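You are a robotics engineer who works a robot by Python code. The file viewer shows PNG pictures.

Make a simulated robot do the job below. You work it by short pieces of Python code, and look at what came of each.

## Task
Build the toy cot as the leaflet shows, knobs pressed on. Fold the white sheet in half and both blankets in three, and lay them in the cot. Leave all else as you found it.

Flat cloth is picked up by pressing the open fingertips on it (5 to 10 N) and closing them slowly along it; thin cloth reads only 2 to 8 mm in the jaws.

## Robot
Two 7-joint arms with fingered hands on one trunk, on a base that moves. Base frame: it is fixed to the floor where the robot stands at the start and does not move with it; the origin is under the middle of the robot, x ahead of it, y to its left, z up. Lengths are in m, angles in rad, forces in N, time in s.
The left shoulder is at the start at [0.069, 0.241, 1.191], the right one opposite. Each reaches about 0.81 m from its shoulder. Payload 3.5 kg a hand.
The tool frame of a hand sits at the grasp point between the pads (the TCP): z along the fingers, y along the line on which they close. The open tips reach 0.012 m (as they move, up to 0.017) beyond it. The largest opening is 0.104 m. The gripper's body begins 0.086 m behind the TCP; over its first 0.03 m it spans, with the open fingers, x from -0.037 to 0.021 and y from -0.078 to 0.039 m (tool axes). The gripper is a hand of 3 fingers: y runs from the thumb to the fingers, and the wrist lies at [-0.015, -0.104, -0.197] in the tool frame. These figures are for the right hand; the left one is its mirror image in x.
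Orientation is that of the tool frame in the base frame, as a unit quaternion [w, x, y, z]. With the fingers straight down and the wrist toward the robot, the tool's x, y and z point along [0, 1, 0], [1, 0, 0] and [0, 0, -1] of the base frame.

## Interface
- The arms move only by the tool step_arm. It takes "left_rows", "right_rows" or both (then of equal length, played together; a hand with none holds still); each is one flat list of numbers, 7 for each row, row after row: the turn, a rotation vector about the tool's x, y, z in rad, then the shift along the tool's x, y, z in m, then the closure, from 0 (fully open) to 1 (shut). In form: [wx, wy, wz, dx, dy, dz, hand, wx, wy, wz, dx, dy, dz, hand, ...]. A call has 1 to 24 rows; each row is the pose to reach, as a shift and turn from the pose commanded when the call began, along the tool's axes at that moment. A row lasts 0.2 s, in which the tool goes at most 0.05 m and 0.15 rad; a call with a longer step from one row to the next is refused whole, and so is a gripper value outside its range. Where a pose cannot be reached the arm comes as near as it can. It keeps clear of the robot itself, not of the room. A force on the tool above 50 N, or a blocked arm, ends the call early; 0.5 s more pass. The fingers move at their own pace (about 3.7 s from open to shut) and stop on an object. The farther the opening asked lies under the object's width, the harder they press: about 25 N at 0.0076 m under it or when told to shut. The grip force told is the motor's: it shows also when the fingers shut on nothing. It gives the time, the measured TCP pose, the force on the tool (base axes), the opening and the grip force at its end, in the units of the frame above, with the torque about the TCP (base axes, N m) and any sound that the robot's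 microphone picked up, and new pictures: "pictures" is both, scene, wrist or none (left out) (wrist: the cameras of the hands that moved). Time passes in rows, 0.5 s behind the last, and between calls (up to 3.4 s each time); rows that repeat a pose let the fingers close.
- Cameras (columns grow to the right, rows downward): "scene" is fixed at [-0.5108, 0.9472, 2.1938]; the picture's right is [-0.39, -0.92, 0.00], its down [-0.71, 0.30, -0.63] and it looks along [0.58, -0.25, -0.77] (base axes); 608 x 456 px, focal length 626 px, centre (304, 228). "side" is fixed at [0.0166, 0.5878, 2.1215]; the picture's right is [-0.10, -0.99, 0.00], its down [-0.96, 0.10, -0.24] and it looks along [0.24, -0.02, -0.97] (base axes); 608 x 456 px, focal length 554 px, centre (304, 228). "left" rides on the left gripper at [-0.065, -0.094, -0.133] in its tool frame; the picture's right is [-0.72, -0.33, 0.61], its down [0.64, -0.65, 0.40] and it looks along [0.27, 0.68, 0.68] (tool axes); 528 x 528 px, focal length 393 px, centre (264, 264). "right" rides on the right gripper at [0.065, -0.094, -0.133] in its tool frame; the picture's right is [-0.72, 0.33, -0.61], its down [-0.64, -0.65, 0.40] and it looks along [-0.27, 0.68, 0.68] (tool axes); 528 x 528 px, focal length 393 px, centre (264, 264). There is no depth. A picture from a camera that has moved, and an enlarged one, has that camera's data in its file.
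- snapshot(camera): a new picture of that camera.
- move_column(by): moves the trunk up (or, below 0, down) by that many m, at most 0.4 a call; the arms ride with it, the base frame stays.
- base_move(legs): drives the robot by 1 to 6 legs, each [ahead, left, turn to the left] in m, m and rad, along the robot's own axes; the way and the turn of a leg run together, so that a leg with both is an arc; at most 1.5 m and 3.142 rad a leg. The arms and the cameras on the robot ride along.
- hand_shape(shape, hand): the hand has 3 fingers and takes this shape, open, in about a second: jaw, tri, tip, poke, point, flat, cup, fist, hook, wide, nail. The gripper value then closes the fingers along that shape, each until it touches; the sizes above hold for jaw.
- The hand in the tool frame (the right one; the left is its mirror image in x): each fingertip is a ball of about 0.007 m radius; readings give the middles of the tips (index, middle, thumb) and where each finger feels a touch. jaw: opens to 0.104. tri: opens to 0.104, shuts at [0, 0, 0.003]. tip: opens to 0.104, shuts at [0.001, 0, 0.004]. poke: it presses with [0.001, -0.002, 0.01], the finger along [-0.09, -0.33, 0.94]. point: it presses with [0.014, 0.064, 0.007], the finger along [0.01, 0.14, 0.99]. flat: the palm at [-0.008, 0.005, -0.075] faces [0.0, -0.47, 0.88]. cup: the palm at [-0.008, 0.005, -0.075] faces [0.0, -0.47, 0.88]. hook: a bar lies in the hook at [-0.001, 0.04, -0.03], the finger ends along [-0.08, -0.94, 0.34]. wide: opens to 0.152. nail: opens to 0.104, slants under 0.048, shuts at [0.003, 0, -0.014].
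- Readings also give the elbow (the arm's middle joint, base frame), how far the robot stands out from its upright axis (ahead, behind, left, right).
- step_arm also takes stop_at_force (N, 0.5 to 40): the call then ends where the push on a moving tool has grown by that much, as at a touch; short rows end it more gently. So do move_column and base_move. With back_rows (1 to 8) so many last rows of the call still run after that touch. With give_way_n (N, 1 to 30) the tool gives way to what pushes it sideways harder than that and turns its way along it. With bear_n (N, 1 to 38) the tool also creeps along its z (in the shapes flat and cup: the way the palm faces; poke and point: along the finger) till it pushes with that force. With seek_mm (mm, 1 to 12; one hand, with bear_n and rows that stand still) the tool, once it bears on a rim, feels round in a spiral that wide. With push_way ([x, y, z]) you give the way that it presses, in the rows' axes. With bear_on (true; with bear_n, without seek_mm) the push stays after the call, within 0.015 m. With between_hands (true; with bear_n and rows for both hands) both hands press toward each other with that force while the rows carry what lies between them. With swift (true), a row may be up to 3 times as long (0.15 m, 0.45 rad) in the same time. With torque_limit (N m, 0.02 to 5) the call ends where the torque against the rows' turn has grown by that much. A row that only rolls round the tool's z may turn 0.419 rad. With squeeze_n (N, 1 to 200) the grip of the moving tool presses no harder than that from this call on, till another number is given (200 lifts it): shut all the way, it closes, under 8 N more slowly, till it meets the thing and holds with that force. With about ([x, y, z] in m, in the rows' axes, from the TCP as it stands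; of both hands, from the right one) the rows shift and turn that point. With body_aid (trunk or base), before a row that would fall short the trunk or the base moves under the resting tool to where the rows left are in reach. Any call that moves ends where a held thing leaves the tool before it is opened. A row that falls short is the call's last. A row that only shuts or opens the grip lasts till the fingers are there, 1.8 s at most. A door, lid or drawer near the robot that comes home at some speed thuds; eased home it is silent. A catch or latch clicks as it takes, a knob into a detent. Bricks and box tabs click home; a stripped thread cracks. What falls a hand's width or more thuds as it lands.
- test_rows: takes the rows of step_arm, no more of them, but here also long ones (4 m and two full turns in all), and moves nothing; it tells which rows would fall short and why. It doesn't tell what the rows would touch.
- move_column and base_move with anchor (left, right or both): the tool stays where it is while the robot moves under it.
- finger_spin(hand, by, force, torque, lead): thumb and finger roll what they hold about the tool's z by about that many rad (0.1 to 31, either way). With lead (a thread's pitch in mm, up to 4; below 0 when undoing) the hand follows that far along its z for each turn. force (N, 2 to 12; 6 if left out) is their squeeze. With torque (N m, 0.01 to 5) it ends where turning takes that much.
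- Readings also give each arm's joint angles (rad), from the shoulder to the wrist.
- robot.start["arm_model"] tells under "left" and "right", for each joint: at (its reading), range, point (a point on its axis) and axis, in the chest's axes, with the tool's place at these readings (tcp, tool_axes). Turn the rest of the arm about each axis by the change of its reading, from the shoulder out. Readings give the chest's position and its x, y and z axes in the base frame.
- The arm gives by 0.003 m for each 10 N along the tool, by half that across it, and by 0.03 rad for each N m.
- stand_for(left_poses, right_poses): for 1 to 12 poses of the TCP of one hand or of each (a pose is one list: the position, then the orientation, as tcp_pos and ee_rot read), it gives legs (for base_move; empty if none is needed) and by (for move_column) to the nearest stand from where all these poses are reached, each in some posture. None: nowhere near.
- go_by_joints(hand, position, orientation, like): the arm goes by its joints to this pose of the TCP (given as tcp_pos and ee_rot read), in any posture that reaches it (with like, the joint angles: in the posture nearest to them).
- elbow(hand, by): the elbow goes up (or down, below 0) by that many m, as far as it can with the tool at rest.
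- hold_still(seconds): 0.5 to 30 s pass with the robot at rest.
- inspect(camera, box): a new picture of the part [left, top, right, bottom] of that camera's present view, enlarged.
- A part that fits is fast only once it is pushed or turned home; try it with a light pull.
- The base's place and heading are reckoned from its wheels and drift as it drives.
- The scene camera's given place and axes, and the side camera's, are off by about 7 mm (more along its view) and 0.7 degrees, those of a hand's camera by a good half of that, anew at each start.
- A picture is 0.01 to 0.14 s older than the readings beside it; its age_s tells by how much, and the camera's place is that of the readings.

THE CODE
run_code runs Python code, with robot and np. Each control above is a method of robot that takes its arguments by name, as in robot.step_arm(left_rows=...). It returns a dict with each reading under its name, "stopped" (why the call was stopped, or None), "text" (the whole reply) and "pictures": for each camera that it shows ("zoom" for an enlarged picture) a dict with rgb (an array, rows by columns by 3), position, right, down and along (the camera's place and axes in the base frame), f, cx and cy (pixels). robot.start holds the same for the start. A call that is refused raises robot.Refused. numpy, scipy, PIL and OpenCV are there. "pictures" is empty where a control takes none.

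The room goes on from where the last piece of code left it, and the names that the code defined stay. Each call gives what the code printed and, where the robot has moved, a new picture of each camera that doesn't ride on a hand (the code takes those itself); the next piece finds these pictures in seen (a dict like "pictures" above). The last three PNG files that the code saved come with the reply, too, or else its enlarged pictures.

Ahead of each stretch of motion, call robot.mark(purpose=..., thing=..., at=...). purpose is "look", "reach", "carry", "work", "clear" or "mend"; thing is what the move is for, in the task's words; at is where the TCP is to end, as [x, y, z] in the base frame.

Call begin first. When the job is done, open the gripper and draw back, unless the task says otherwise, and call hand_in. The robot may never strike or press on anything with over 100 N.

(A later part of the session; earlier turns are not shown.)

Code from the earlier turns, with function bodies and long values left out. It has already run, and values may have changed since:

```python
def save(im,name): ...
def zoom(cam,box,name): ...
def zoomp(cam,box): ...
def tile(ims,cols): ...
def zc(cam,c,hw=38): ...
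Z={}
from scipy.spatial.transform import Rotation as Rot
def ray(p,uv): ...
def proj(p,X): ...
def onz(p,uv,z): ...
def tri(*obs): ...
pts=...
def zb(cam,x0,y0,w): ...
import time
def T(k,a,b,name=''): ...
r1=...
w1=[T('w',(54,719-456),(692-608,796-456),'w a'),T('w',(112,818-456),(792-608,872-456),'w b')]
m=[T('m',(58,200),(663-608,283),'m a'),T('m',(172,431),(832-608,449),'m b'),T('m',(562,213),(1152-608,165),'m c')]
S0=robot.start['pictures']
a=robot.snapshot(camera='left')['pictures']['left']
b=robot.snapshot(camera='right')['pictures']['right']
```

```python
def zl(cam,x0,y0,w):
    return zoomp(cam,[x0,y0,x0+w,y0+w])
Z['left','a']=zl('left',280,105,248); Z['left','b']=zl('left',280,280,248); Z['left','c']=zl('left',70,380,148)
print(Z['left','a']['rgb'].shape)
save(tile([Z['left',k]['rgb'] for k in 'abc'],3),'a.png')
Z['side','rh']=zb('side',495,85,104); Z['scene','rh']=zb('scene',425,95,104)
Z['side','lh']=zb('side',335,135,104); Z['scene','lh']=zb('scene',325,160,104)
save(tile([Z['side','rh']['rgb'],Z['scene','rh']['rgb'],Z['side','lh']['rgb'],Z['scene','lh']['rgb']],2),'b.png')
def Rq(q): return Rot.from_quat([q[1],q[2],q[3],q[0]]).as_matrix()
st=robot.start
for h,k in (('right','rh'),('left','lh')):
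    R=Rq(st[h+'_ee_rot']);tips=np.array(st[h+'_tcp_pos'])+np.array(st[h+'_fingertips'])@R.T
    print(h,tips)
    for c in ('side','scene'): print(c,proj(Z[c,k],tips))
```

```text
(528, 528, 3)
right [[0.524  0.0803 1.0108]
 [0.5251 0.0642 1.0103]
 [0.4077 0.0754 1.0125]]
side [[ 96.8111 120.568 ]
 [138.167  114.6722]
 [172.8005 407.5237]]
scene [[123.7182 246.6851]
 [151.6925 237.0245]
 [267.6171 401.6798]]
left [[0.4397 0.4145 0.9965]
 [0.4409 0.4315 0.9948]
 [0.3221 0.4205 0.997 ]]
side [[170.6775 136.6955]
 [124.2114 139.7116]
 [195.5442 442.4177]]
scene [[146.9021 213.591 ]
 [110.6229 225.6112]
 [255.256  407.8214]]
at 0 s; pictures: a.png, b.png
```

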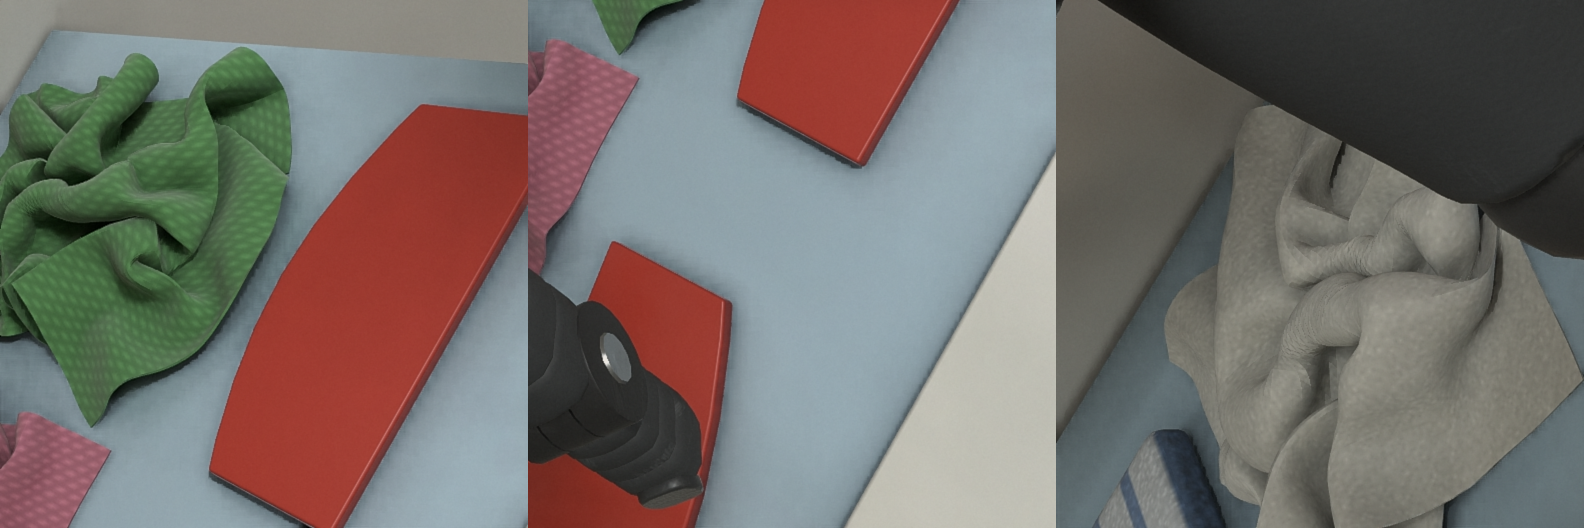

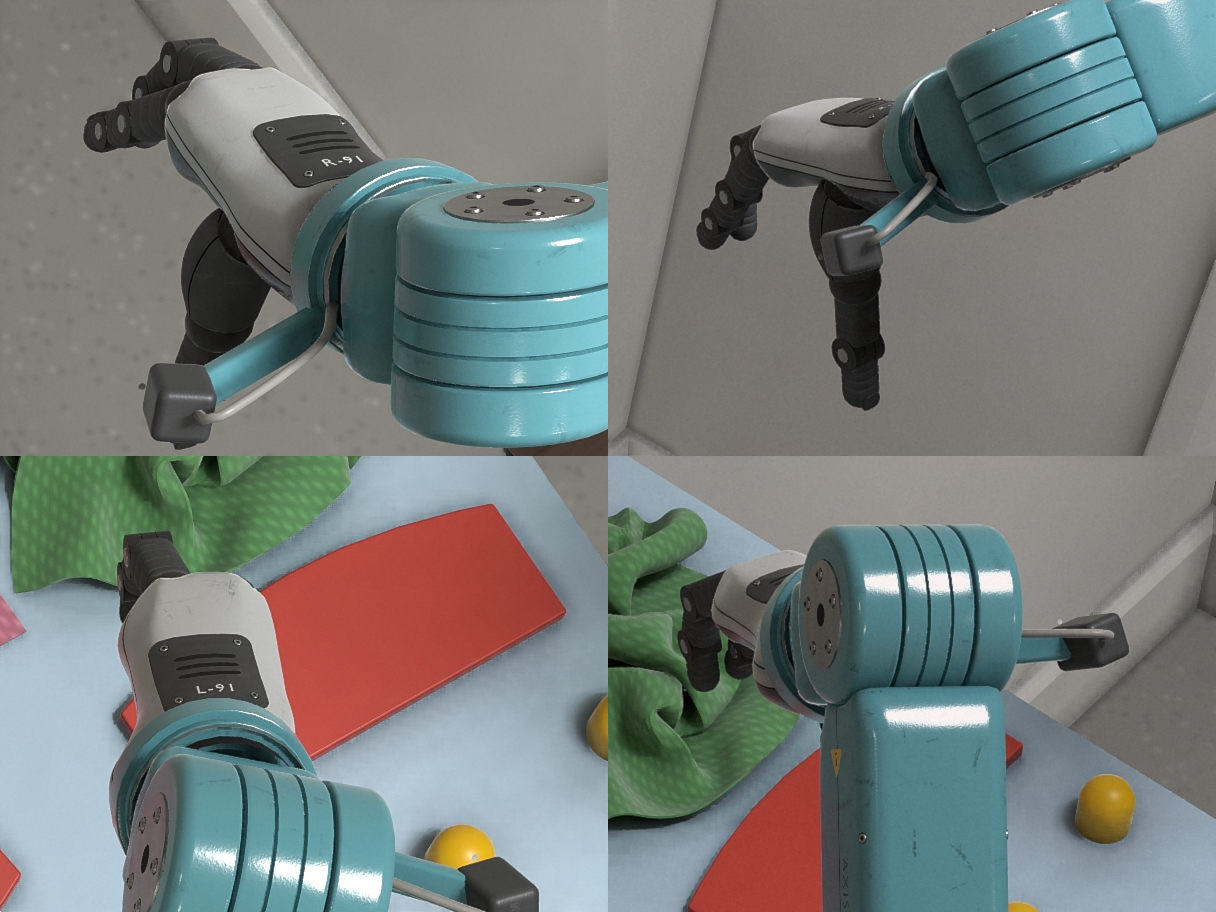

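```python
from scipy.optimize import least_squares
import copy
CAL={'side':np.zeros(6),'scene':np.zeros(6),'left':np.zeros(6),'right':np.zeros(6)}
def camname(p):
    pos=np.array(p['position'])
    if np.linalg.norm(pos-[0.0166,0.5878,2.1215])<1e-3: return 'side'
    if np.linalg.norm(pos-[-0.5108,0.9472,2.1938])<1e-3: return 'scene'
    return None
def fix(p,c):
    # c: 6-vector in camera axes (rot, shift)
    M=np.array([p['right'],p['down'],p['along']]).T
    u,s,vt=np.linalg.svd(M);M=u@vt
    M2=M@Rot.from_rotvec(c[:3]).as_matrix()
    q=dict(p);q['position']=np.array(p['position'])+M@c[3:];q['right'],q['down'],q['along']=M2.T
    return q
OBS=[] # (pointname, cam, pic, uv, sigma px)
def add(n,cam,k,uv,s=1.5): OBS.append((n,cam,Z[cam,k],np.array(uv,float),s))
for k in pts:
    for n,(a,b) in pts[k].items():
        add(k+n,'side',k,a,2);add(k+n,'scene',k,b,2)
for n,a,b in [('r1a',(51,333),(121,355)),('r1b',(400,55),(347,68)),('r1c',(489,154),(453,122)),('r1d',(141,436),(230,417))]:
    add(n,'side','r1',a,2);add(n,'scene','r1',b,2)
add('r1b','left','b',(611-528,241),2);add('r1c','left','b',(730-528,302),2)
add('r2a','left','b',(737-528,97),2);add('r2a','scene','c2',(1057-608,768-456),2);add('r2a','side','lh',(114,712-456),2)
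add('r2b','left','b',(863-528,162),2);add('r2b','scene','c2',(1118-608,808-456),2)
add('r2c','left','a',(421,104),2);add('r2c','side','lh',(493,504-456),2)
add('r2d','side','lh',(566,610-456),2);add('r2d','scene','lh',(1023-608,741-456),2)
add('w1a','side','w',(54,719-456),2);add('w1a','scene','w',(692-608,796-456),2)
add('w1b','side','w',(112,818-456),2);add('w1b','scene','w',(792-608,872-456),2)
add('sh','side','c1',(451,297),2);add('sh','scene','c1',(1127-608,251),2);add('sh','left','c',(1583-1056,380),3)
add('pk','side','c2',(321,760-456),1.5);add('pk','scene','c2',(991-608,747-456),1.5);add('pk','left','a',(111,450),1.5)
add('gr','side','c2',(314,735-456),1.5);add('gr','scene','c2',(978-608,733-456),1.5);add('gr','left','a',(94,428),1.5)
add('tFR','side','t4',(158,566-456),2);add('tFR','left','a',(52,31),2)
add('tNR','side','t2',(260,594-456),1.5);add('tNL','side','t1',(151,330),1.5);add('tFL','side','t3',(212,143),2);
add('tFL','scene','t3',(836-608,281),4)
KNOWN={}
R=Rq(st['right_ee_rot']);tp=np.array(st['right_tcp_pos'])+np.array(st['right_fingertips'])@R.T
KNOWN['ri'],KNOWN['rm'],KNOWN['rt']=tp
R=Rq(st['left_ee_rot']);tp=np.array(st['left_tcp_pos'])+np.array(st['left_fingertips'])@R.T
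KNOWN['lm']=tp[1]
add('ri','scene','rh',(103,234),5);add('rm','scene','rh',(134,225),5);add('rt','scene','rh',(253,393),5);add('ri','side','rh',(100,133),6);add('lm','scene','lh',(97,221),5)
names=sorted({o[0] for o in OBS}-set(KNOWN))
def init(n):
    ob=[(o[2],o[3]) for o in OBS if o[0]==n]
    return tri(*ob)[0] if len(ob)>1 else onz(ob[0][0],ob[0][1],0.78)
x0=np.concatenate([np.zeros(18),[0.885,0.79,0.78,0.895]]+[init(n) for n in names])
def res(x):
    c=dict(side=x[:6],scene=x[6:12],left=x[12:18]);zt,zb_,ztab,zp=x[18:22]
    X=dict(zip(names,x[22:].reshape(-1,3)));X.update(KNOWN);r=[]
    for n,cam,p,uv,s in OBS: r+=list((proj(fix(p,c[cam]),X[n])-uv)/s)
    for k,s in (('side',1),('scene',1),('left',0.55)):
        r+=list(c[k][:3]/(0.008*s))+list(c[k][3:]/(np.array([0.005,0.005,0.01])*s))
    for n in names:
        if n[0] in 'ABCD': r.append((X[n][2]-(zp if n.endswith('peg') else zt))/0.0005)
        elif n[0] in 'rw': r.append((X[n][2]-zb_)/0.0007)
        elif n[0]=='t': r.append((X[n][2]-ztab)/0.0005)
        else: r.append((X[n][2]-ztab-0.002)/0.002)
    r.append((zb_-ztab-0.008)/0.002)
    return np.array(r)
sol=least_squares(res,x0);x=sol.x
print(np.sqrt(np.mean(sol.fun**2)),x[:18].reshape(3,6),x[18:22])
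CAL['side'],CAL['scene'],CAL['left']=x[:18].reshape(3,6).copy()
XX=dict(zip(names,x[22:].reshape(-1,3)))
d=(XX['Cpeg']-XX['Bpeg'])+(XX['Dpeg']-XX['Apeg']);print('cot ang',np.degrees(np.arctan2(d[1],d[0]))-90)
d=XX['tNL']-XX['tNR'];TH=np.arctan2(d[1],d[0])-np.pi/2;print('table ang',np.degrees(TH))
RT=Rot.from_euler('z',TH).as_matrix()
for n in names: print(n,XX[n],XX[n]@RT)
for o,rr in zip(OBS,sol.fun[:2*len(OBS)].reshape(-1,2)):
    if np.abs(rr).max()>1.5: print(o[0],o[1],rr*o[4])
```

```text
0.5140693393643305 [[ 0.0002 -0.0001 -0.0027 -0.0046 -0.0034 -0.0072]
 [-0.0011  0.0001  0.0066  0.0074  0.0008  0.0019]
 [ 0.0035  0.0001  0.0039 -0.0024 -0.0007  0.0024]] [0.8851 0.7863 0.7772 0.8946]
cot ang 24.531004669945773
table ang 24.68025417401904
Ainn [0.3051 0.6924 0.8851] [0.5664 0.5017 0.8851]
Al [0.3287 0.7042 0.8852] [0.5927 0.5027 0.8852]
Aout [0.3399 0.6802 0.885 ] [0.5928 0.4761 0.885 ]
Apeg [0.3215 0.6864 0.8947] [0.5787 0.4894 0.8947]
As [0.3161 0.6685 0.8851] [0.5664 0.4755 0.8851]
Binn [0.1384 0.6168 0.8851] [0.3833 0.5026 0.8851]
Bl [0.1143 0.6054 0.8854] [0.3567 0.5024 0.8854]
Bout [0.1252 0.5811 0.8851] [0.3564 0.4757 0.8851]
Bpeg [0.1309 0.5991 0.8947] [0.3691 0.4897 0.8947]
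Bs [0.1492 0.5922 0.885 ] [0.3829 0.4758 0.885 ]
Cinn [0.0158 0.8831 0.885 ] [0.3832 0.7958 0.885 ]
Cl [-0.0082  0.8719  0.8853] [0.3567 0.7957 0.8853]
Cout [-0.0194  0.896   0.8851] [0.3565 0.8223 0.8851]
Cpeg [-0.0019  0.8897  0.8947] [0.3698 0.8092 0.8947]
Cs [0.0049 0.9072 0.8851] [0.3832 0.8223 0.8851]
Dinn [0.1825 0.9597 0.8853] [0.5665 0.7958 0.8853]
Dl [0.2064 0.9707 0.8852] [0.5929 0.7958 0.8852]
Dout [0.1951 0.9951 0.8849] [0.5928 0.8227 0.8849]
Dpeg [0.1888 0.9775 0.8945] [0.5798 0.8094 0.8945]
Ds [0.1712 0.9836 0.8851] [0.5663 0.8223 0.8851]
gr [0.5335 0.4532 0.7782] [0.674  0.189  0.7782]
pk [0.5153 0.4508 0.7799] [0.6564 0.1945 0.7799]
r1a [0.3426 0.6598 0.7865] [0.5868 0.4564 0.7865]
r1b [0.4515 0.4997 0.7865] [0.6189 0.2656 0.7865]
r1c [0.4022 0.4658 0.7862] [0.5599 0.2553 0.7862]
r1d [0.2939 0.6262 0.7863] [0.5285 0.4463 0.7863]
r2a [0.4719 0.4162 0.7861] [0.6026 0.1812 0.7861]
r2b [0.4175 0.3894 0.7863] [0.5419 0.1795 0.7863]
r2c [0.5527 0.2384 0.7864] [ 0.6018 -0.0141  0.7864]
r2d [0.4998 0.2131 0.7864] [ 0.5431 -0.0151  0.7864]
sh [0.4387 0.6569 0.7789] [0.6729 0.4137 0.7789]
tFL [0.4415 1.1433 0.7772] [0.8785 0.8545 0.7772]
tFR [0.8205 0.3281 0.7772] [ 0.8826 -0.0445  0.7772]
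tNL [-0.0612  0.9117  0.7772] [0.3251 0.854  0.7772]
tNR [0.3143 0.0947 0.7772] [ 0.3251 -0.0452  0.7772]
w1a [0.2606 0.5983 0.7861] [0.4866 0.4348 0.7861]
w1b [0.207  0.5735 0.7862] [0.4275 0.4347 0.7862]
tFL scene [-11.3035 -10.3615]
at 0 s; pictures: none, as the robot has not moved
```

```python
import cv2
def W(u): return RT@np.array(u,float)      # table -> base
def U(x): return np.array(x,float)@RT      # base -> table
def F(p,cam=None):
    cam=cam or camname(p); return fix(p,CAL[cam])
def ortho(p,u0,u1,v0,v1,z,ppm,grid=0.05,lab=True):
    # image: up = +u, left = +v ; p is a corrected picture
    H=int(round((u1-u0)*ppm));Wd=int(round((v1-v0)*ppm))
    uu=u1-(np.arange(H)+0.5)/ppm;vv=v1-(np.arange(Wd)+0.5)/ppm
    G=np.stack(np.broadcast_arrays(uu[:,None],vv[None,:],z),-1)@RT.T
    q=proj(p,G)-0.5
    im=cv2.remap(np.ascontiguousarray(p['rgb']),q[...,0].astype(np.float32),q[...,1].astype(np.float32),cv2.INTER_CUBIC)
    if grid: im=drawgrid(im,u0,u1,v0,v1,ppm,grid)
    return im
def drawgrid(im,u0,u1,v0,v1,ppm,grid):
    o=im.copy()
    us=np.arange(np.ceil(u0/grid-1e-6),np.floor(u1/grid+1e-6)+1)*grid;vs=np.arange(np.ceil(v0/grid-1e-6),np.floor(v1/grid+1e-6)+1)*grid
    for u in us: y=int(round((u1-u)*ppm));cv2.line(o,(0,y),(im.shape[1],y),(0,0,0),1)
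    for v in vs: x_=int(round((v1-v)*ppm));cv2.line(o,(x_,0),(x_,im.shape[0]),(0,0,0),1)
    im=cv2.addWeighted(o,0.3,im,0.7,0)
    for u in us: cv2.putText(im,'%.3f'%u if grid<0.01 else '%.2f'%u,(2,int((u1-u)*ppm)-2),0,0.4,(255,255,0),1)
    for v in vs: cv2.putText(im,'%.3f'%v if grid<0.01 else '%.2f'%v,(int((v1-v)*ppm)+2,12),0,0.4,(255,255,0),1)
    return im
PEG={k:U(XX[k+'peg']) for k in 'ABCD'}
ims=[]
for c in ('side','scene'):
  for k in 'ABCD':
    u,v,_=PEG[k];ims.append(ortho(F(Z[c,k]),u-0.02,u+0.02,v-0.02,v+0.02,0.885,9000,0.005))
save(tile(ims,4),'a.png')
def mosaic(cam,u0,u1,v0,v1,z,ppm,grid=0.05,w=150):
    # tile enlarged pictures over the region
    p0=F(robot.snapshot(camera=cam)['pictures'][cam]);p00=robot.snapshot(camera=cam)['pictures'][cam]
    base=ortho(p0,u0,u1,v0,v1,z,ppm,0)
    cs=proj(p0,np.array([W([u,v,z]) for u in (u0,u1) for v in (v0,v1)]))
    lo=np.maximum(cs.min(0),0);hi=np.minimum(cs.max(0),[608,456])
    for x0 in np.arange(lo[0],hi[0],w-6):
        for y0 in np.arange(lo[1],hi[1],w*0.75-6):
            x1=int(min(x0,608-w));y1=int(min(y0,456-w*0.75))
            p=F(zb(cam,x1,y1,w));im=ortho(p,u0,u1,v0,v1,z,ppm,0)
            q=dict(p);mk=np.zeros(p['rgb'].shape,np.uint8);mk[4:-4,4:-4]=255;q['rgb']=mk
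            mm=ortho(q,u0,u1,v0,v1,z,ppm,0)[...,0]>250
            base[mm]=im[mm]
    return drawgrid(base,u0,u1,v0,v1,ppm,grid) if grid else base
t=time.time()
save(mosaic('side',0.25,0.92,-0.1,1.0,0.785,1200),'b.png')
save(mosaic('scene',0.25,0.92,-0.1,1.0,0.785,1200),'c.png');print(time.time()-t)
```

```text
16.681172132492065
at 0 s; pictures: a.png, b.png, c.png
```

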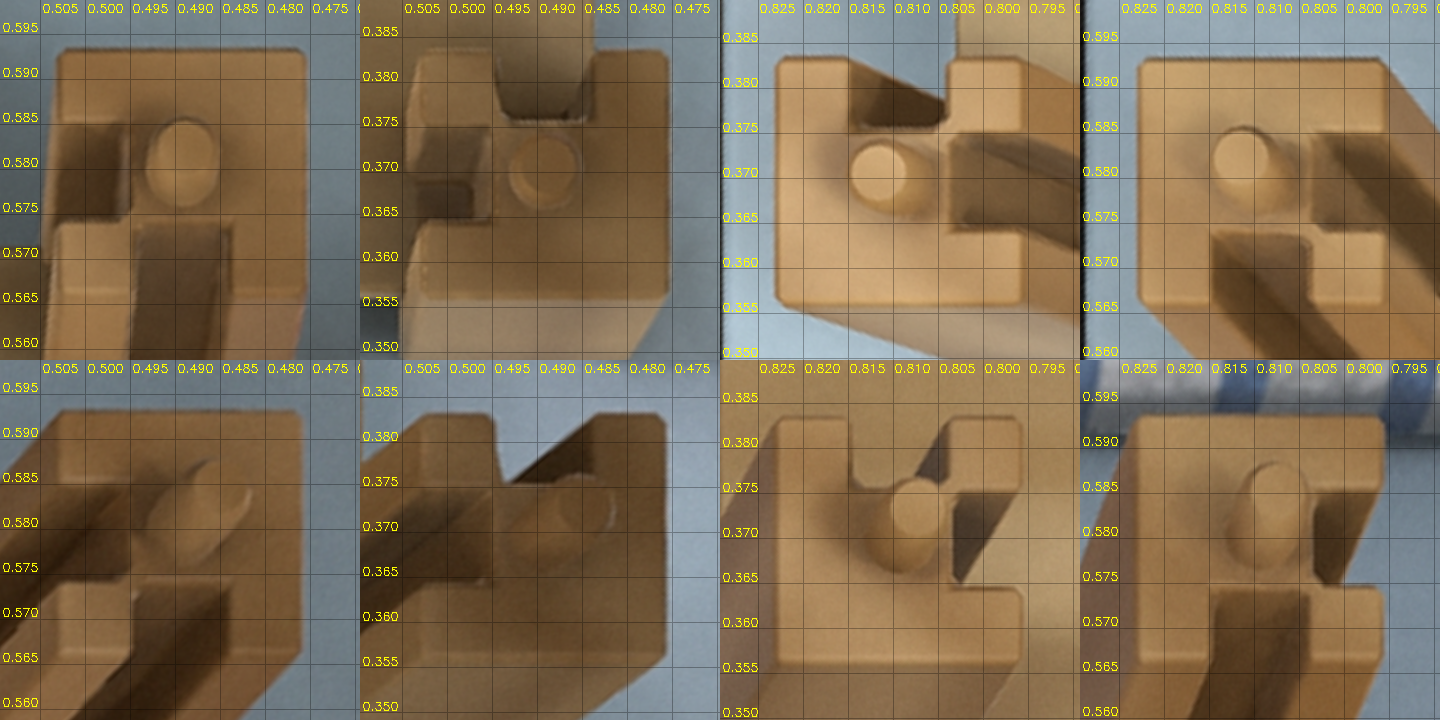

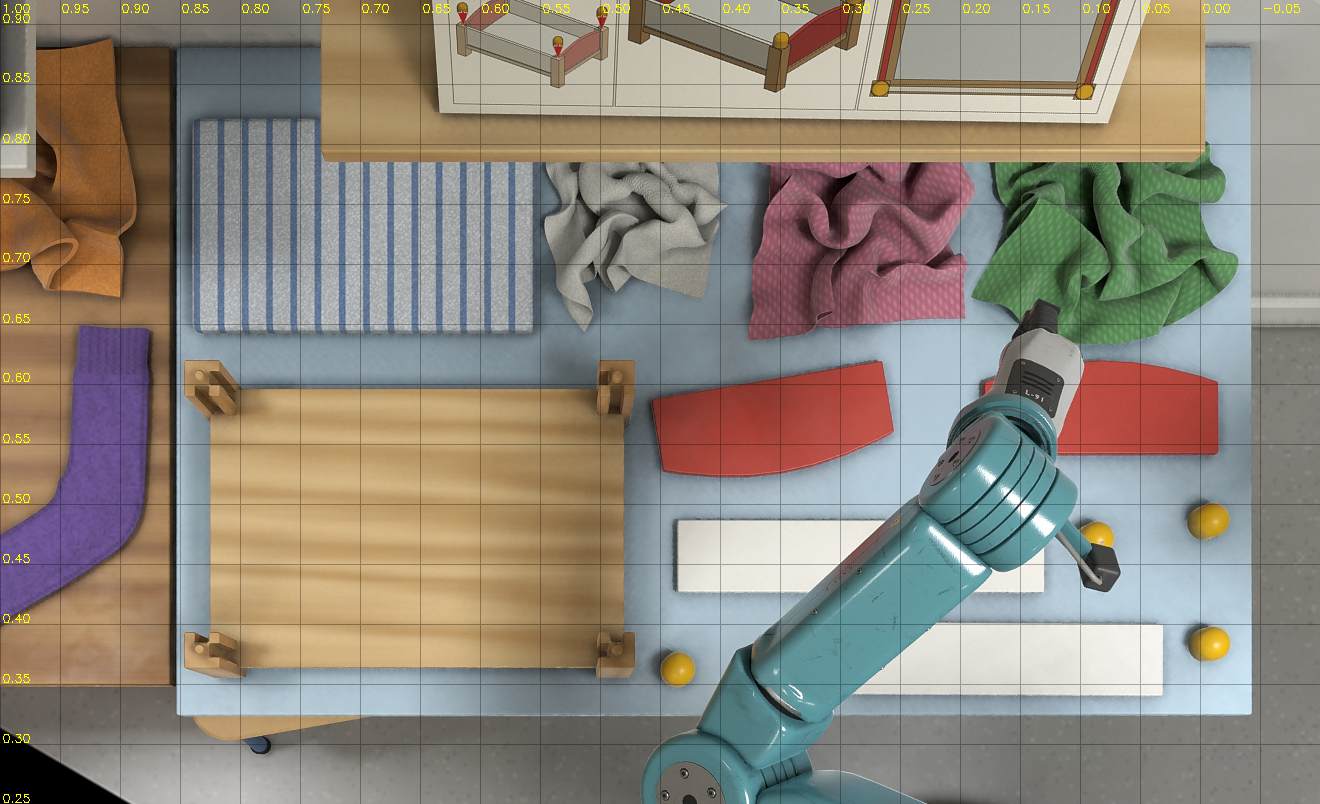

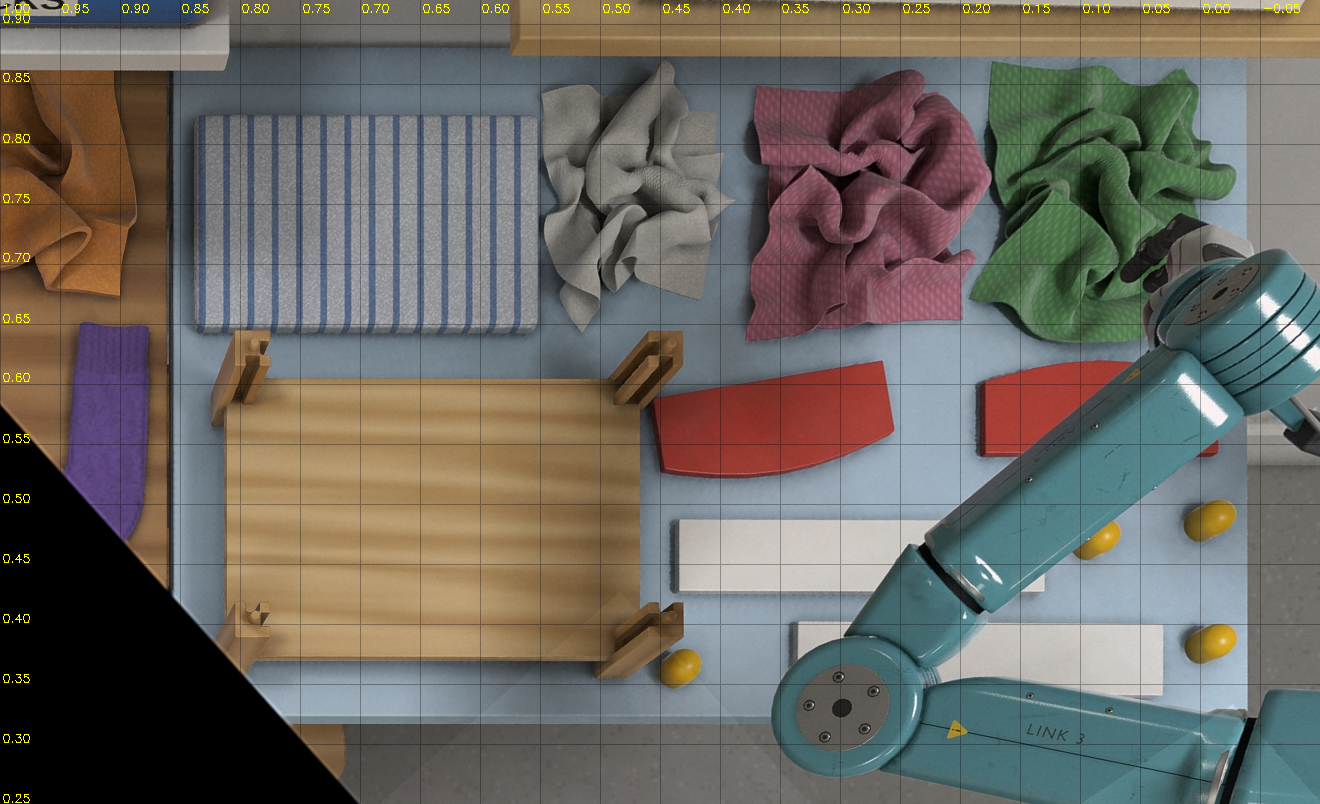

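```python
lib='''
def q_of(R):
    x,y,z,w=Rot.from_matrix(R).as_quat(); return [w,x,y,z]
def Rz(a): return Rot.from_euler('z',a,degrees=True).as_matrix()
def Rx(a): return Rot.from_euler('x',a,degrees=True).as_matrix()
def Ry(a): return Rot.from_euler('y',a,degrees=True).as_matrix()
RD=np.array([[0,1,0],[1,0,0],[0,0,-1.]])
def ori(yaw=0,pitch=0,roll=0):
    # table frame: yaw about up; pitch>0 swings the fingers forward; roll>0 swings the fingers to the left
    return Rz(yaw)@Rx(roll)@Ry(-pitch)@RD
AM=robot.start['arm_model']
def fk(h,q):
    m=AM[h];R=np.eye(3);t=np.zeros(3);P=[];A=[]
    for i in range(7):
        a=np.array(m['axis'][i]);a=a/np.linalg.norm(a);p=np.array(m['point'][i])
        P.append(R@p+t);A.append(R@a)
        th=q[i]-m['at'][i];K=np.array([[0,-a[2],a[1]],[a[2],0,-a[0]],[-a[1],a[0],0]])
        Ri=np.eye(3)+np.sin(th)*K+(1-np.cos(th))*K@K
        t=R@(p-Ri@p)+t;R=R@Ri
    return R@np.array(m['tcp'])+t,R@np.array(m['tool_axes']).T,np.array(P),np.array(A)
'''
exec(lib)
for h in ('left','right'):
    p,R,Pj,A=fk(h,st[h+'_joint angles'])
    C=np.array(st['chest axes']).T;c=np.array(st['chest position'])
    print(h,C@p+c,st[h+'_tcp_pos'],C@Pj[3]+c,st[h+'_elbow']);print(C@R,Rq(st[h+'_ee_rot']))
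    print('links',np.linalg.norm(Pj[3]-Pj[1]),np.linalg.norm(Pj[5]-Pj[3]),'joint pts in tool',(Pj[4:]-p)@R,A[6]@R)
def pose(u,R): return list(W(u))+q_of(RT@R)
def sf(l=None,r=None):
    kw={}
    if l: kw['left_poses']=[pose(*a) for a in l]
    if r: kw['right_poses']=[pose(*a) for a in r]
    o=robot.stand_for(**kw);print(o['text']);return o
o=sf([([0.72,0.85,0.79],ori()),([0.475,0.80,0.92],ori())],[([0.72,0.545,0.79],ori()),([0.475,0.50,0.92],ori())])
print({k:v for k,v in o.items() if k!='text'})
o=sf([([0.72,0.85,0.79],ori()),([0.475,0.80,0.92],ori()),([0.37,0.649,0.87],ori()),([0.475,0.489,0.88],ori(-90)),([0.475,0.809,0.88],ori(-90))],[([0.72,0.545,0.79],ori()),([0.475,0.50,0.92],ori()),([0.57,0.06,0.79],ori()),([0.37,0.15,0.79],ori()),([0.58,0.809,0.92],ori(50))])
```

```text
left [0.3809 0.4201 0.999 ] [0.381, 0.4203, 0.9991] [0.0652 0.4912 1.0213] [0.065, 0.491, 1.021]
[[ 0.0004  1.     -0.0006]
 [ 1.     -0.0004 -0.0039]
 [-0.0038 -0.0006 -1.    ]] [[ 0.      1.      0.    ]
 [ 1.      0.     -0.0028]
 [-0.0028  0.     -1.    ]]
links 0.3030337617865253 0.2798829396443589 joint pts in tool [[ 0.0692 -0.2379 -0.0743]
 [ 0.0151 -0.1044 -0.1972]
 [ 0.015  -0.0714 -0.1532]] [-0.     -0.6018 -0.7986]
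right [0.4668 0.0751 1.0139] [0.4669, 0.0749, 1.0138] [ 0.3713 -0.2191  1.1911] [0.371, -0.219, 1.191]
[[ 0.0014  1.     -0.0005]
 [ 1.     -0.0013  0.0016]
 [ 0.0016 -0.0005 -1.    ]] [[ 0.0028  1.      0.    ]
 [ 1.     -0.0028  0.    ]
 [ 0.      0.     -1.    ]]
links 0.30297814967598796 0.2798383839534678 joint pts in tool [[-0.2022 -0.0788 -0.1839]
 [-0.0151 -0.1044 -0.1972]
 [-0.0151 -0.0713 -0.1533]] [-0.0001  0.6018  0.7986]
legs: [[-0.15, 0.45, 0.0], [0.0, 0.0, 0.524]]
by: -0.2
{'stopped': None, 'legs': [[-0.15, 0.45, 0.0], [0.0, 0.0, 0.524]], 'by': -0.2, 'pictures': {}}
legs: None
by: None
at 0 s; pictures: scene, side
```

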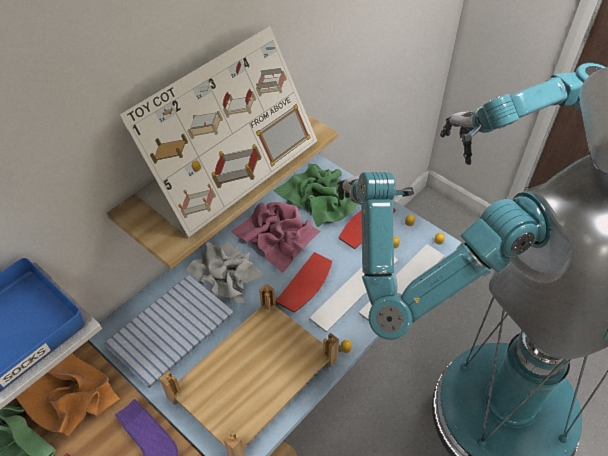

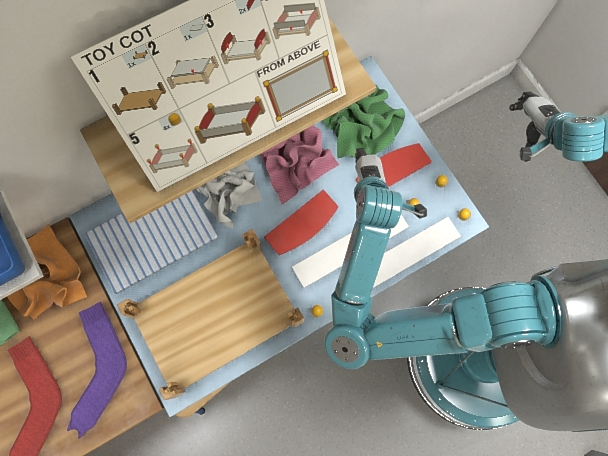

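```python
LO=np.array(AM['left']['range'])[:,0];HI=np.array(AM['left']['range'])[:,1]
def ik(h,p,R,q0,it=60,null=0.0,qref=None):
    q=np.array(q0,float)
    for k in range(it):
        pp,RR,Pj,A=fk(h,q)
        e=np.r_[p-pp,0.3*Rot.from_matrix(R@RR.T).as_rotvec()]
        if np.linalg.norm(e)<2e-4 and (null==0 or k>15): break
        J=np.r_[np.cross(A,pp-Pj).T,0.3*A.T]
        Ji=J.T@np.linalg.inv(J@J.T+1e-4*np.eye(6))
        dq=Ji@e
        if null and k<it-10:
            x_=(2*q-LO-HI)/(HI-LO);g=-x_**5*np.array([1,1,1,0.2,1,1,1])
            if qref is not None: g=g+0.15*(qref-q)
            dq+=null*(np.eye(7)-Ji@J)@g
        m=np.abs(dq).max()
        if m>0.3: dq*=0.3/m
        q=np.clip(q+dq,LO+0.02,HI-0.02)
    return q,np.linalg.norm(e)
def chest_for(u,v,hd=0,c=None,C=None):
    c=np.array(st['chest position']) if c is None else c;C=np.array(st['chest axes']).T if C is None else C
    return np.array([u,v,0])+Rz(hd)@c,Rz(hd)@C
QN={'left':np.array([0.3,0.6,0.3,1.5,0.0,-0.9,0.0]),'right':np.array([0.3,0.6,-0.3,1.5,0.0,0.9,0.0])}
def chk(h,p,R,ch,q0=None,name=''):
    c,C=ch;q,e=ik(h,C.T@(np.array(p)-c),C.T@R,QN[h] if q0 is None else q0,null=0.5)
    Pj=fk(h,q)[2]@C.T+c
    print('%-12s %-5s e=%.3f'%(name,h,e),np.round(q,2),'elb',np.round(Pj[3],2),'wr',np.round(Pj[5],2),'marg %.2f'%np.min(np.minimum(q-LO,HI-q)))
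    return q
for h in ('left','right'):
    p,R,_,_=fk(h,QN[h]);print(h,p,R[:,2],R[:,1])
ch=chest_for(0.07,0.58)
for h,p,R,n in [('left',[0.715,0.85,0.79],ori(),'mat'),('right',[0.715,0.545,0.79],ori(),'mat'),('left',[0.46,0.80,0.84],ori(),'mat2'),('right',[0.46,0.5,0.84],ori(),'mat2'),
 ('right',[0.565,0.33,0.79],ori(9),'red1'),('right',[0.58,0.05,0.79],ori(),'red2'),('right',[0.457,0.25,0.79],ori(),'w1'),('right',[0.37,0.15,0.79],ori(),'w2'),
 ('right',[0.55,0.52,1.02],ori(0,90),'hoG'),('left',[0.55,0.58,1.04],ori(),'hoR'),('right',[0.55,0.52,1.02],ori(0,0),'hoG1'),('left',[0.53,0.58,1.02],ori(0,90),'hoR1'),
 ('left',[0.475,0.489,0.88],ori(-90),'endR'),('left',[0.475,0.809,0.88],ori(-90),'endL'),('left',[0.58,0.649,0.87],ori(),'far'),('left',[0.37,0.649,0.87],ori(),'near'),
 ('right',[0.48,0.0,0.8],ori(-20),'k'),('right',[0.38,0.0,0.8],ori(-20),'k'),('right',[0.58,0.809,0.9],ori(45),'pD'),('right',[0.37,0.809,0.9],ori(60),'pC'),('right',[0.37,0.489,0.9],ori(30),'pB'),('left',[0.362,0.436,0.8],ori(-60),'k1'),('left',[0.47,0.09,0.8],ori(-70),'k2')]:
    chk(h,p,R,ch,name=n)
```

```text
left [ 0.5063  0.6376 -0.265 ] [ 0.2041  0.5529 -0.8079] [0.8736 0.2695 0.4051]
right [ 0.5307 -0.231  -0.1167] [0.9012 0.3429 0.2648] [-0.4155  0.5108  0.7526]
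mat          left  e=0.000 [ 0.76  0.26 -0.26  1.17  0.28 -1.09  0.14] elb [0.33 0.89 0.97] wr [0.61 0.87 0.99] marg 0.66
mat          right e=0.000 [ 0.96 -0.08 -0.72  0.89  0.06 -1.08  0.69] elb [0.37 0.38 1.  ] wr [0.61 0.53 0.99] marg 0.32
mat2         left  e=0.000 [ 0.01  0.36 -0.21  2.39  0.1  -1.57  0.4 ] elb [0.13 0.92 0.91] wr [0.36 0.82 1.04] marg 0.12
mat2         right e=0.000 [ 0.1  -0.03 -0.56  2.25 -0.37 -1.65  0.41] elb [0.15 0.36 0.89] wr [0.36 0.48 1.04] marg 0.27
red1         right e=0.000 [ 0.32  0.57 -0.36  1.89  0.41 -1.21  0.34] elb [0.21 0.18 0.94] wr [0.46 0.3  0.99] marg 0.62
red2         right e=0.000 [ 0.51  1.15 -0.59  1.29  1.27 -0.65 -0.05] elb [0.21 0.07 1.07] wr [0.48 0.03 0.99] marg 1.22
w1           right e=0.000 [-0.2   0.64  0.05  2.21  0.41 -1.16  0.36] elb [0.09 0.16 0.95] wr [0.35 0.23 0.99] marg 0.31
w2           right e=0.000 [-0.63  0.57  0.54  2.2   0.79 -0.96 -0.04] elb [-0.01  0.16  1.  ] wr [0.27 0.13 0.99] marg 0.32
hoG          right e=0.000 [-0.04 -0.04 -0.54  1.89  0.57  0.64 -0.91] elb [0.11 0.37 0.89] wr [0.35 0.5  0.92] marg 0.36
hoR          left  e=0.000 [ 1.88  0.27 -1.59  1.91  1.09 -1.58  1.63] elb [0.43 0.87 1.24] wr [0.45 0.6  1.24] marg 0.43
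hoG1         right e=0.000 [ 1.78  0.48 -1.56  2.06  1.   -1.59  1.57] elb [0.42 0.23 1.21] wr [0.45 0.5  1.22] marg 0.42
hoR1         left  e=0.000 [ 0.02 -0.06 -0.75  1.8   0.71  0.79 -1.15] elb [0.13 0.78 0.89] wr [0.33 0.6  0.92] marg 0.34
endR         left  e=0.000 [ 1.01  0.15 -1.11  1.66  1.09 -1.28 -0.34] elb [0.38 0.84 1.01] wr [0.49 0.59 1.08] marg 0.55
endL         left  e=0.000 [ 0.69  0.98 -0.65  1.92  1.61 -1.33 -0.94] elb [0.25 1.06 1.05] wr [0.49 0.91 1.08] marg 0.60
far          left  e=0.000 [ 0.59  0.07 -0.61  1.87 -0.05 -1.67  0.61] elb [0.29 0.83 0.93] wr [0.48 0.66 1.07] marg 0.34
near         left  e=0.006 [-0.19 -0.11 -0.74  2.49 -0.65 -1.69  0.32] elb [0.06 0.77 0.9 ] wr [0.27 0.66 1.06] marg 0.02
k            right e=0.000 [-0.27  1.04  0.29  1.62  0.87 -0.82  0.33] elb [0.11 0.08 1.05] wr [0.38 0.02 1.  ] marg 0.88
k            right e=0.000 [-0.5   0.67  0.73  1.84  0.88 -0.99  0.  ] elb [0.02 0.14 1.  ] wr [0.28 0.02 1.  ] marg 0.65
pD           right e=0.000 [ 1.4  -0.35 -1.46  0.9   0.89 -0.98  0.55] elb [0.4  0.47 1.11] wr [0.52 0.72 1.1 ] marg 0.05
pC           right e=0.000 [ 1.1  -0.25 -1.47  1.69  0.55 -1.39  0.75] elb [0.38 0.44 1.03] wr [0.33 0.71 1.1 ] marg 0.15
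pB           right e=0.085 [ 0.85  0.76 -1.3   2.49  0.37 -1.64  1.07] elb [0.3  0.15 1.02] wr [0.33 0.43 1.07] marg 0.02
k1           left  e=0.000 [ 0.38 -0.05 -1.12  1.87  0.12 -1.37  0.15] elb [0.22 0.78 0.9 ] wr [0.32 0.53 1.  ] marg 0.35
k2           left  e=1.031 [ 2.38 -0.38  0.21  0.05  2.2  -0.44 -2.74] elb [0.34 0.71 1.39] wr [0.55 0.61 1.54] marg 0.02
at 0 s; pictures: none, as the robot has not moved
```

```python
lib2='''
S={}   # latest readings
CMD={}
GR={'left':0.0,'right':0.0}
OFF=np.zeros(4)  # reported-vs-world in the table frame: du,dv,dz,dtheta about (0.5,0.5)
PIV=np.array([0.5,0.5,0])
def to_rep(p,R):
    D=Rot.from_euler('z',OFF[3]).as_matrix()
    return RT@(D@(np.array(p,float)-PIV)+PIV+OFF[:3]),RT@D@R
def from_rep(x,R):
    D=Rot.from_euler('z',OFF[3]).as_matrix()
    return D.T@(RT.T@np.array(x,float)-PIV-OFF[:3])+PIV,D.T@RT.T@R
def upd(r,sync=()):
    S.update({k:v for k,v in r.items() if k!='pictures'})
    for h in sync: CMD[h]=(np.array(S[h+'_tcp_pos'],float),Rq(S[h+'_ee_rot']))
    return r
def cur(h): return from_rep(S[h+'_tcp_pos'],Rq(S[h+'_ee_rot']))
def cmd(h): return from_rep(*CMD[h])
def force(h): return RT.T@np.array(S[h+'_wrist_force'])
def chest():
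    return from_rep(S['chest position'],np.array(S['chest axes']).T)
def show(hs=('left','right')):
    print('t',S['t'],'stopped',S['stopped'])
    for h in hs:
        p,R=cur(h);pc,Rc=cmd(h)
        print(' ',h,'p',p,'err mm',np.round((p-pc)*1000,1),'deg',np.round(np.degrees(Rot.from_matrix(R@Rc.T).as_rotvec()),1),'F',np.round(force(h),1),'w',S[h+'_width'],'g',S[h+'_grasp_force'],'q',np.round(S[h+'_joint angles'],2),'elb',np.round(from_rep(S[h+'_elbow'],np.eye(3))[0],2))
    known=('t:','left_','right_','trunk','robot x','stands out','chest')
    for l in S['text'].split('\\n'):
        if l.strip() and (not l.startswith(known) or 'touch' in l or 'mean' in l): print('  |',l)
'''
exec(lib2)
upd(robot.start,('left','right'))
x0_,y0_,h0=robot.start['robot x, y, heading']
th=TH-h0;d=W([0.06,0.58,0])-np.array([x0_,y0_,0])
tw=Rot.from_euler('z',-h0-th/2).apply(d)/(np.sin(th/2)/(th/2))
print(tw,th)
robot.mark(purpose='reach',thing='mattress',at=list(W([0.715,0.70,0.79])))
r=upd(robot.base_move(legs=[[float(tw[0]),float(tw[1]),float(th)]]),('left','right'))
print(r['text']);show();print(U(list(S['robot x, y, heading'][:2])+[0]),np.degrees(S['robot x, y, heading'][2]-TH))
```

```text
[-0.0658  0.5831  0.    ] 0.4327516955657058
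t: 3.2
left_tcp_pos: [-0.0258, 1.1045, 0.9985]
left_ee_rot: [0.003, 0.539, 0.842, -0.002]
left_wrist_force: [-0.4, -0.1, -0.8]
left_wrist_torque: [0.04, -0.1, 0.03]
left_width: 0.1036
left_grasp_force: 0.1
left_shape: jaw
left_fingertips: [[-0.0058, 0.0587, 0.0026], [0.0112, 0.0599, 0.0043], [0.0002, -0.0589, 0.0021]]
left_joint angles: [-0.023, 0.922, 0.628, 2.32, 1.068, -1.665, 0.29]
left_elbow: [-0.342, 1.035, 1.021]
right_tcp_pos: [0.197, 0.8272, 1.0136]
right_ee_rot: [0.001, 0.54, 0.842, 0.0]
right_wrist_force: [-0.3, 0.1, 0.4]
right_wrist_torque: [-0.04, 0.0, 0.0]
right_width: 0.1036
right_grasp_force: 0.1
right_shape: jaw
right_fingertips: [[0.0056, 0.0571, 0.003], [-0.0105, 0.0582, 0.0035], [0.0003, -0.0592, 0.0013]]
right_joint angles: [1.702, 0.023, -1.501, 1.728, -2.213, 1.71, -1.504]
right_elbow: [0.234, 0.519, 1.191]
trunk travel left (down, up): [-0.288, 0.466]
robot x, y, heading: [-0.1955, 0.5617, 0.436]
stands out: [0.54, 0.24, 0.56, 0.3]
chest position: [-0.1506, 0.5841, 1.1942]
chest axes: [[0.8992, 0.4155, -0.1371], [-0.4197, 0.9077, -0.0012], [0.1239, 0.0586, 0.9906]]
t 3.2 stopped None
  left p [0.4377 1.0144 0.9985] err mm [0. 0. 0.] deg [0. 0. 0.] F [-0.4  0.1 -0.8] w 0.1036 g 0.1 q [-0.02  0.92  0.63  2.32  1.07 -1.66  0.29] elb [0.12 1.08 1.02]
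  right p [0.5244 0.6694 1.0136] err mm [0. 0. 0.] deg [0. 0. 0.] F [-0.2  0.2  0.4] w 0.1036 g 0.1 q [ 1.7   0.02 -1.5   1.73 -2.21  1.71 -1.5 ] elb [0.43 0.37 1.19]
[0.0569 0.592  0.    ] 0.30070569368485234
at 3 s; pictures: scene, side
```

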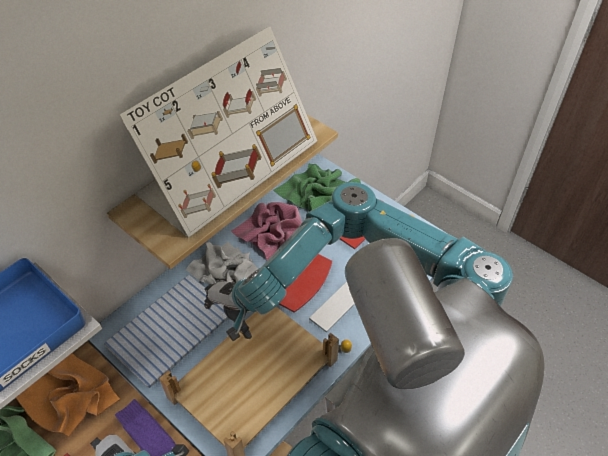

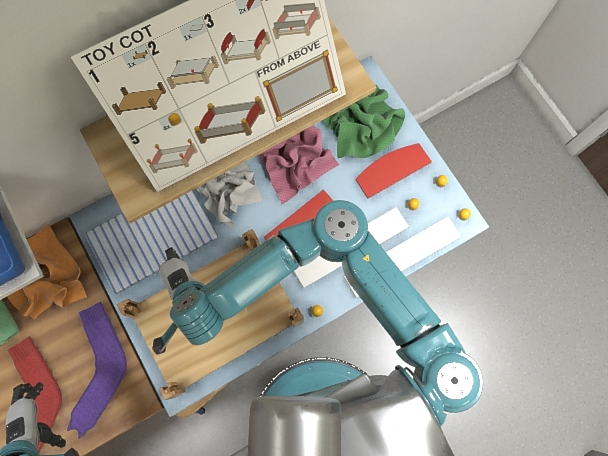

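```python
def FH(p,cam):
    # hand picture -> corrected picture in the true base frame (mount error and wheel drift)
    q=fix(p,CAL[cam]);M=np.array([q['right'],q['down'],q['along']]).T
    pos,R=from_rep(q['position'],M);q['position']=RT@pos;q['right'],q['down'],q['along']=(RT@R).T
    return q
def snap(cam): return robot.snapshot(camera=cam)['pictures'][cam]
def marks(p,pts,col=(0,255,0),im=None,r=3,names=None):
    im=np.ascontiguousarray(p['rgb'].copy()) if im is None else im
    for i,X in enumerate(pts):
        X=W(X)
        if (X-p['position'])@np.array(p['along'])<=0: continue
        uv=proj(p,X)
        if np.abs(uv).max()<5000:
            cv2.circle(im,(int(round((uv[0]-.5)*16)),int(round((uv[1]-.5)*16))),r*16,col,1,cv2.LINE_AA,4)
            if names: cv2.putText(im,str(names[i]),(int(uv[0])+5,int(uv[1])-4),0,0.4,col,1)
    return im
def tips(h):
    p,R=cur(h);return p+np.array(S[h+'_fingertips'])@R.T
a=snap('left');b=snap('right');L1,R1=a,b
kn=[n for n in XX]
save(tile([marks(FH(a,'left'),[U(XX[n]) for n in kn]),marks(FH(b,'right'),[U(XX[n]) for n in kn])],2),'a.png')
ims=[]
for h in ('left','right'):
  for c in ('side','scene'):
    p0=F(snap(c));uv=proj(p0,W(cur(h)[0]));uv=np.clip(uv,[52,39],[556,417])
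    p=zb(c,int(uv[0]-52),int(uv[1]-39),104);Z[c,'h1'+h]=p
    ims.append(marks(F(p),tips(h),r=15))
save(tile(ims,2),'b.png')
```

```text
at 3 s; pictures: a.png, b.png
```

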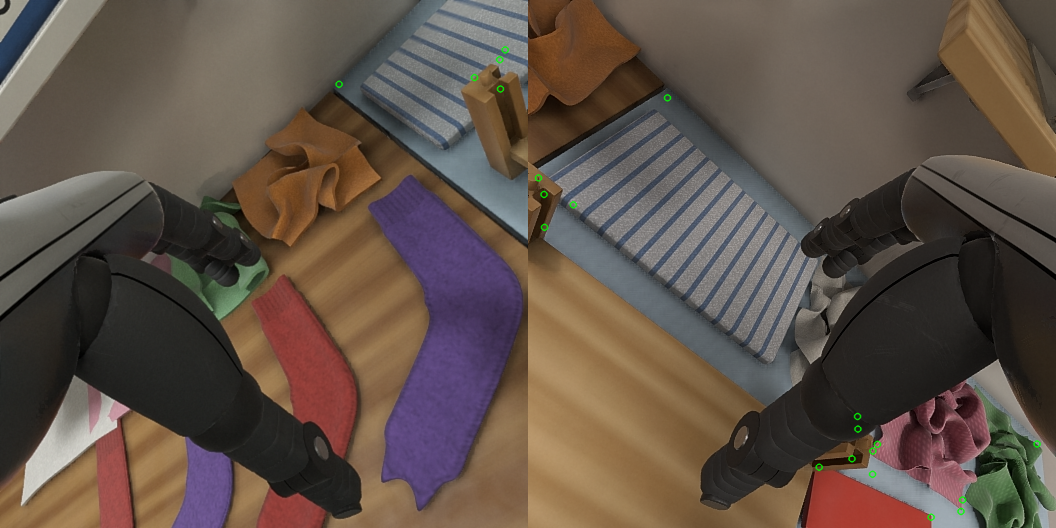

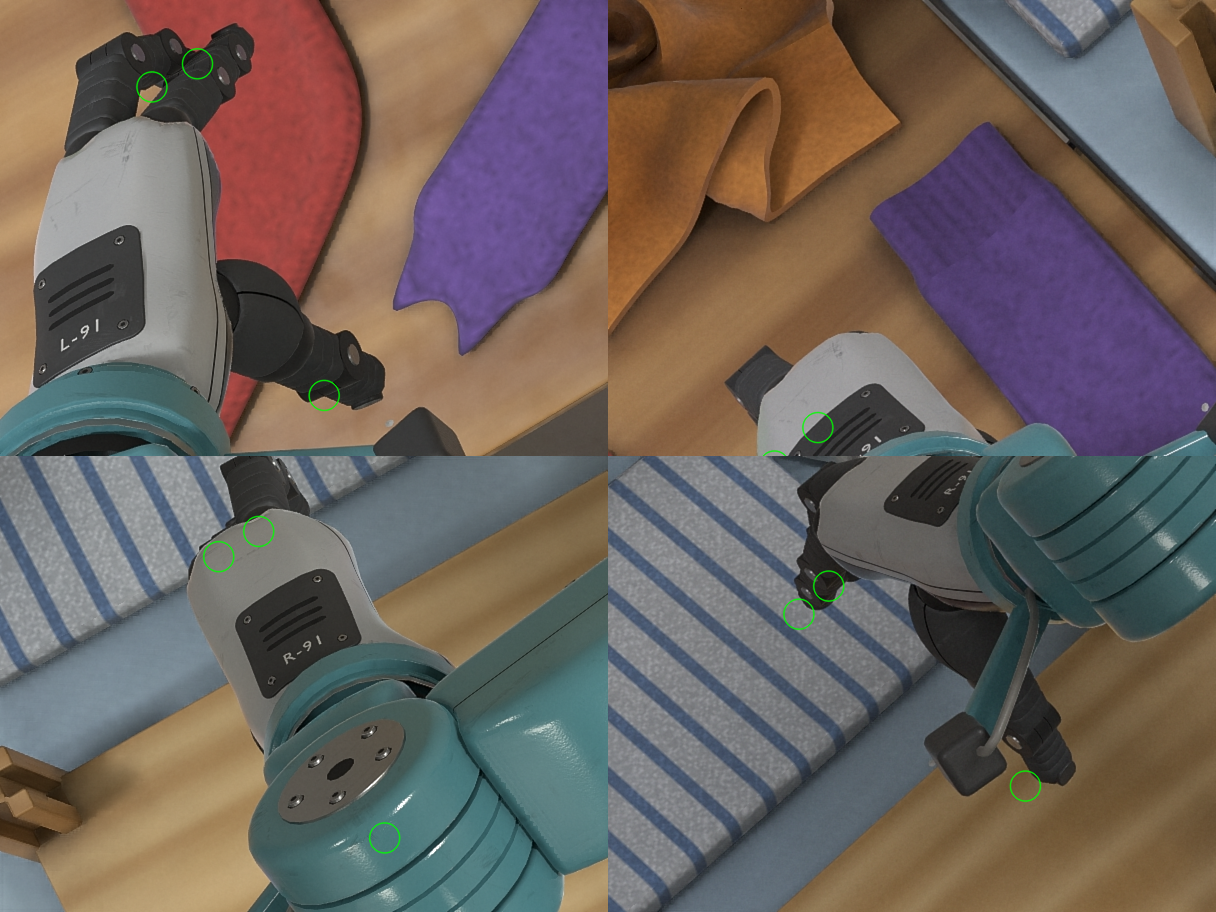

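```python
Z['left','1a']=zl('left',396,40,132);Z['left','1b']=zl('left',270,70,150);Z['left','1c']=zl('left',360,400,128)
Z['right','1a']=zl('right',0,130,132);Z['right','1b']=zl('right',270,396,132);Z['right','1c']=zl('right',30,0,150)
save(tile([Z['left',k]['rgb'] for k in ('1a','1b','1c')],3),'a.png')
save(tile([Z['right',k]['rgb'] for k in ('1a','1b','1c')],3),'b.png')
Z['side','o']=zb('side',30,245,104);Z['scene','o']=zb('scene',60,340,104)
Z['right','1d']=zl('right',396,396,132)
Z['right','1e']=zl('right',160,220,150)
save(tile([Z['side','o']['rgb'],Z['scene','o']['rgb'],Z['right','1d']['rgb'],Z['right','1e']['rgb']],2),'c.png')
```

```text
at 3 s; pictures: a.png, b.png, c.png
```

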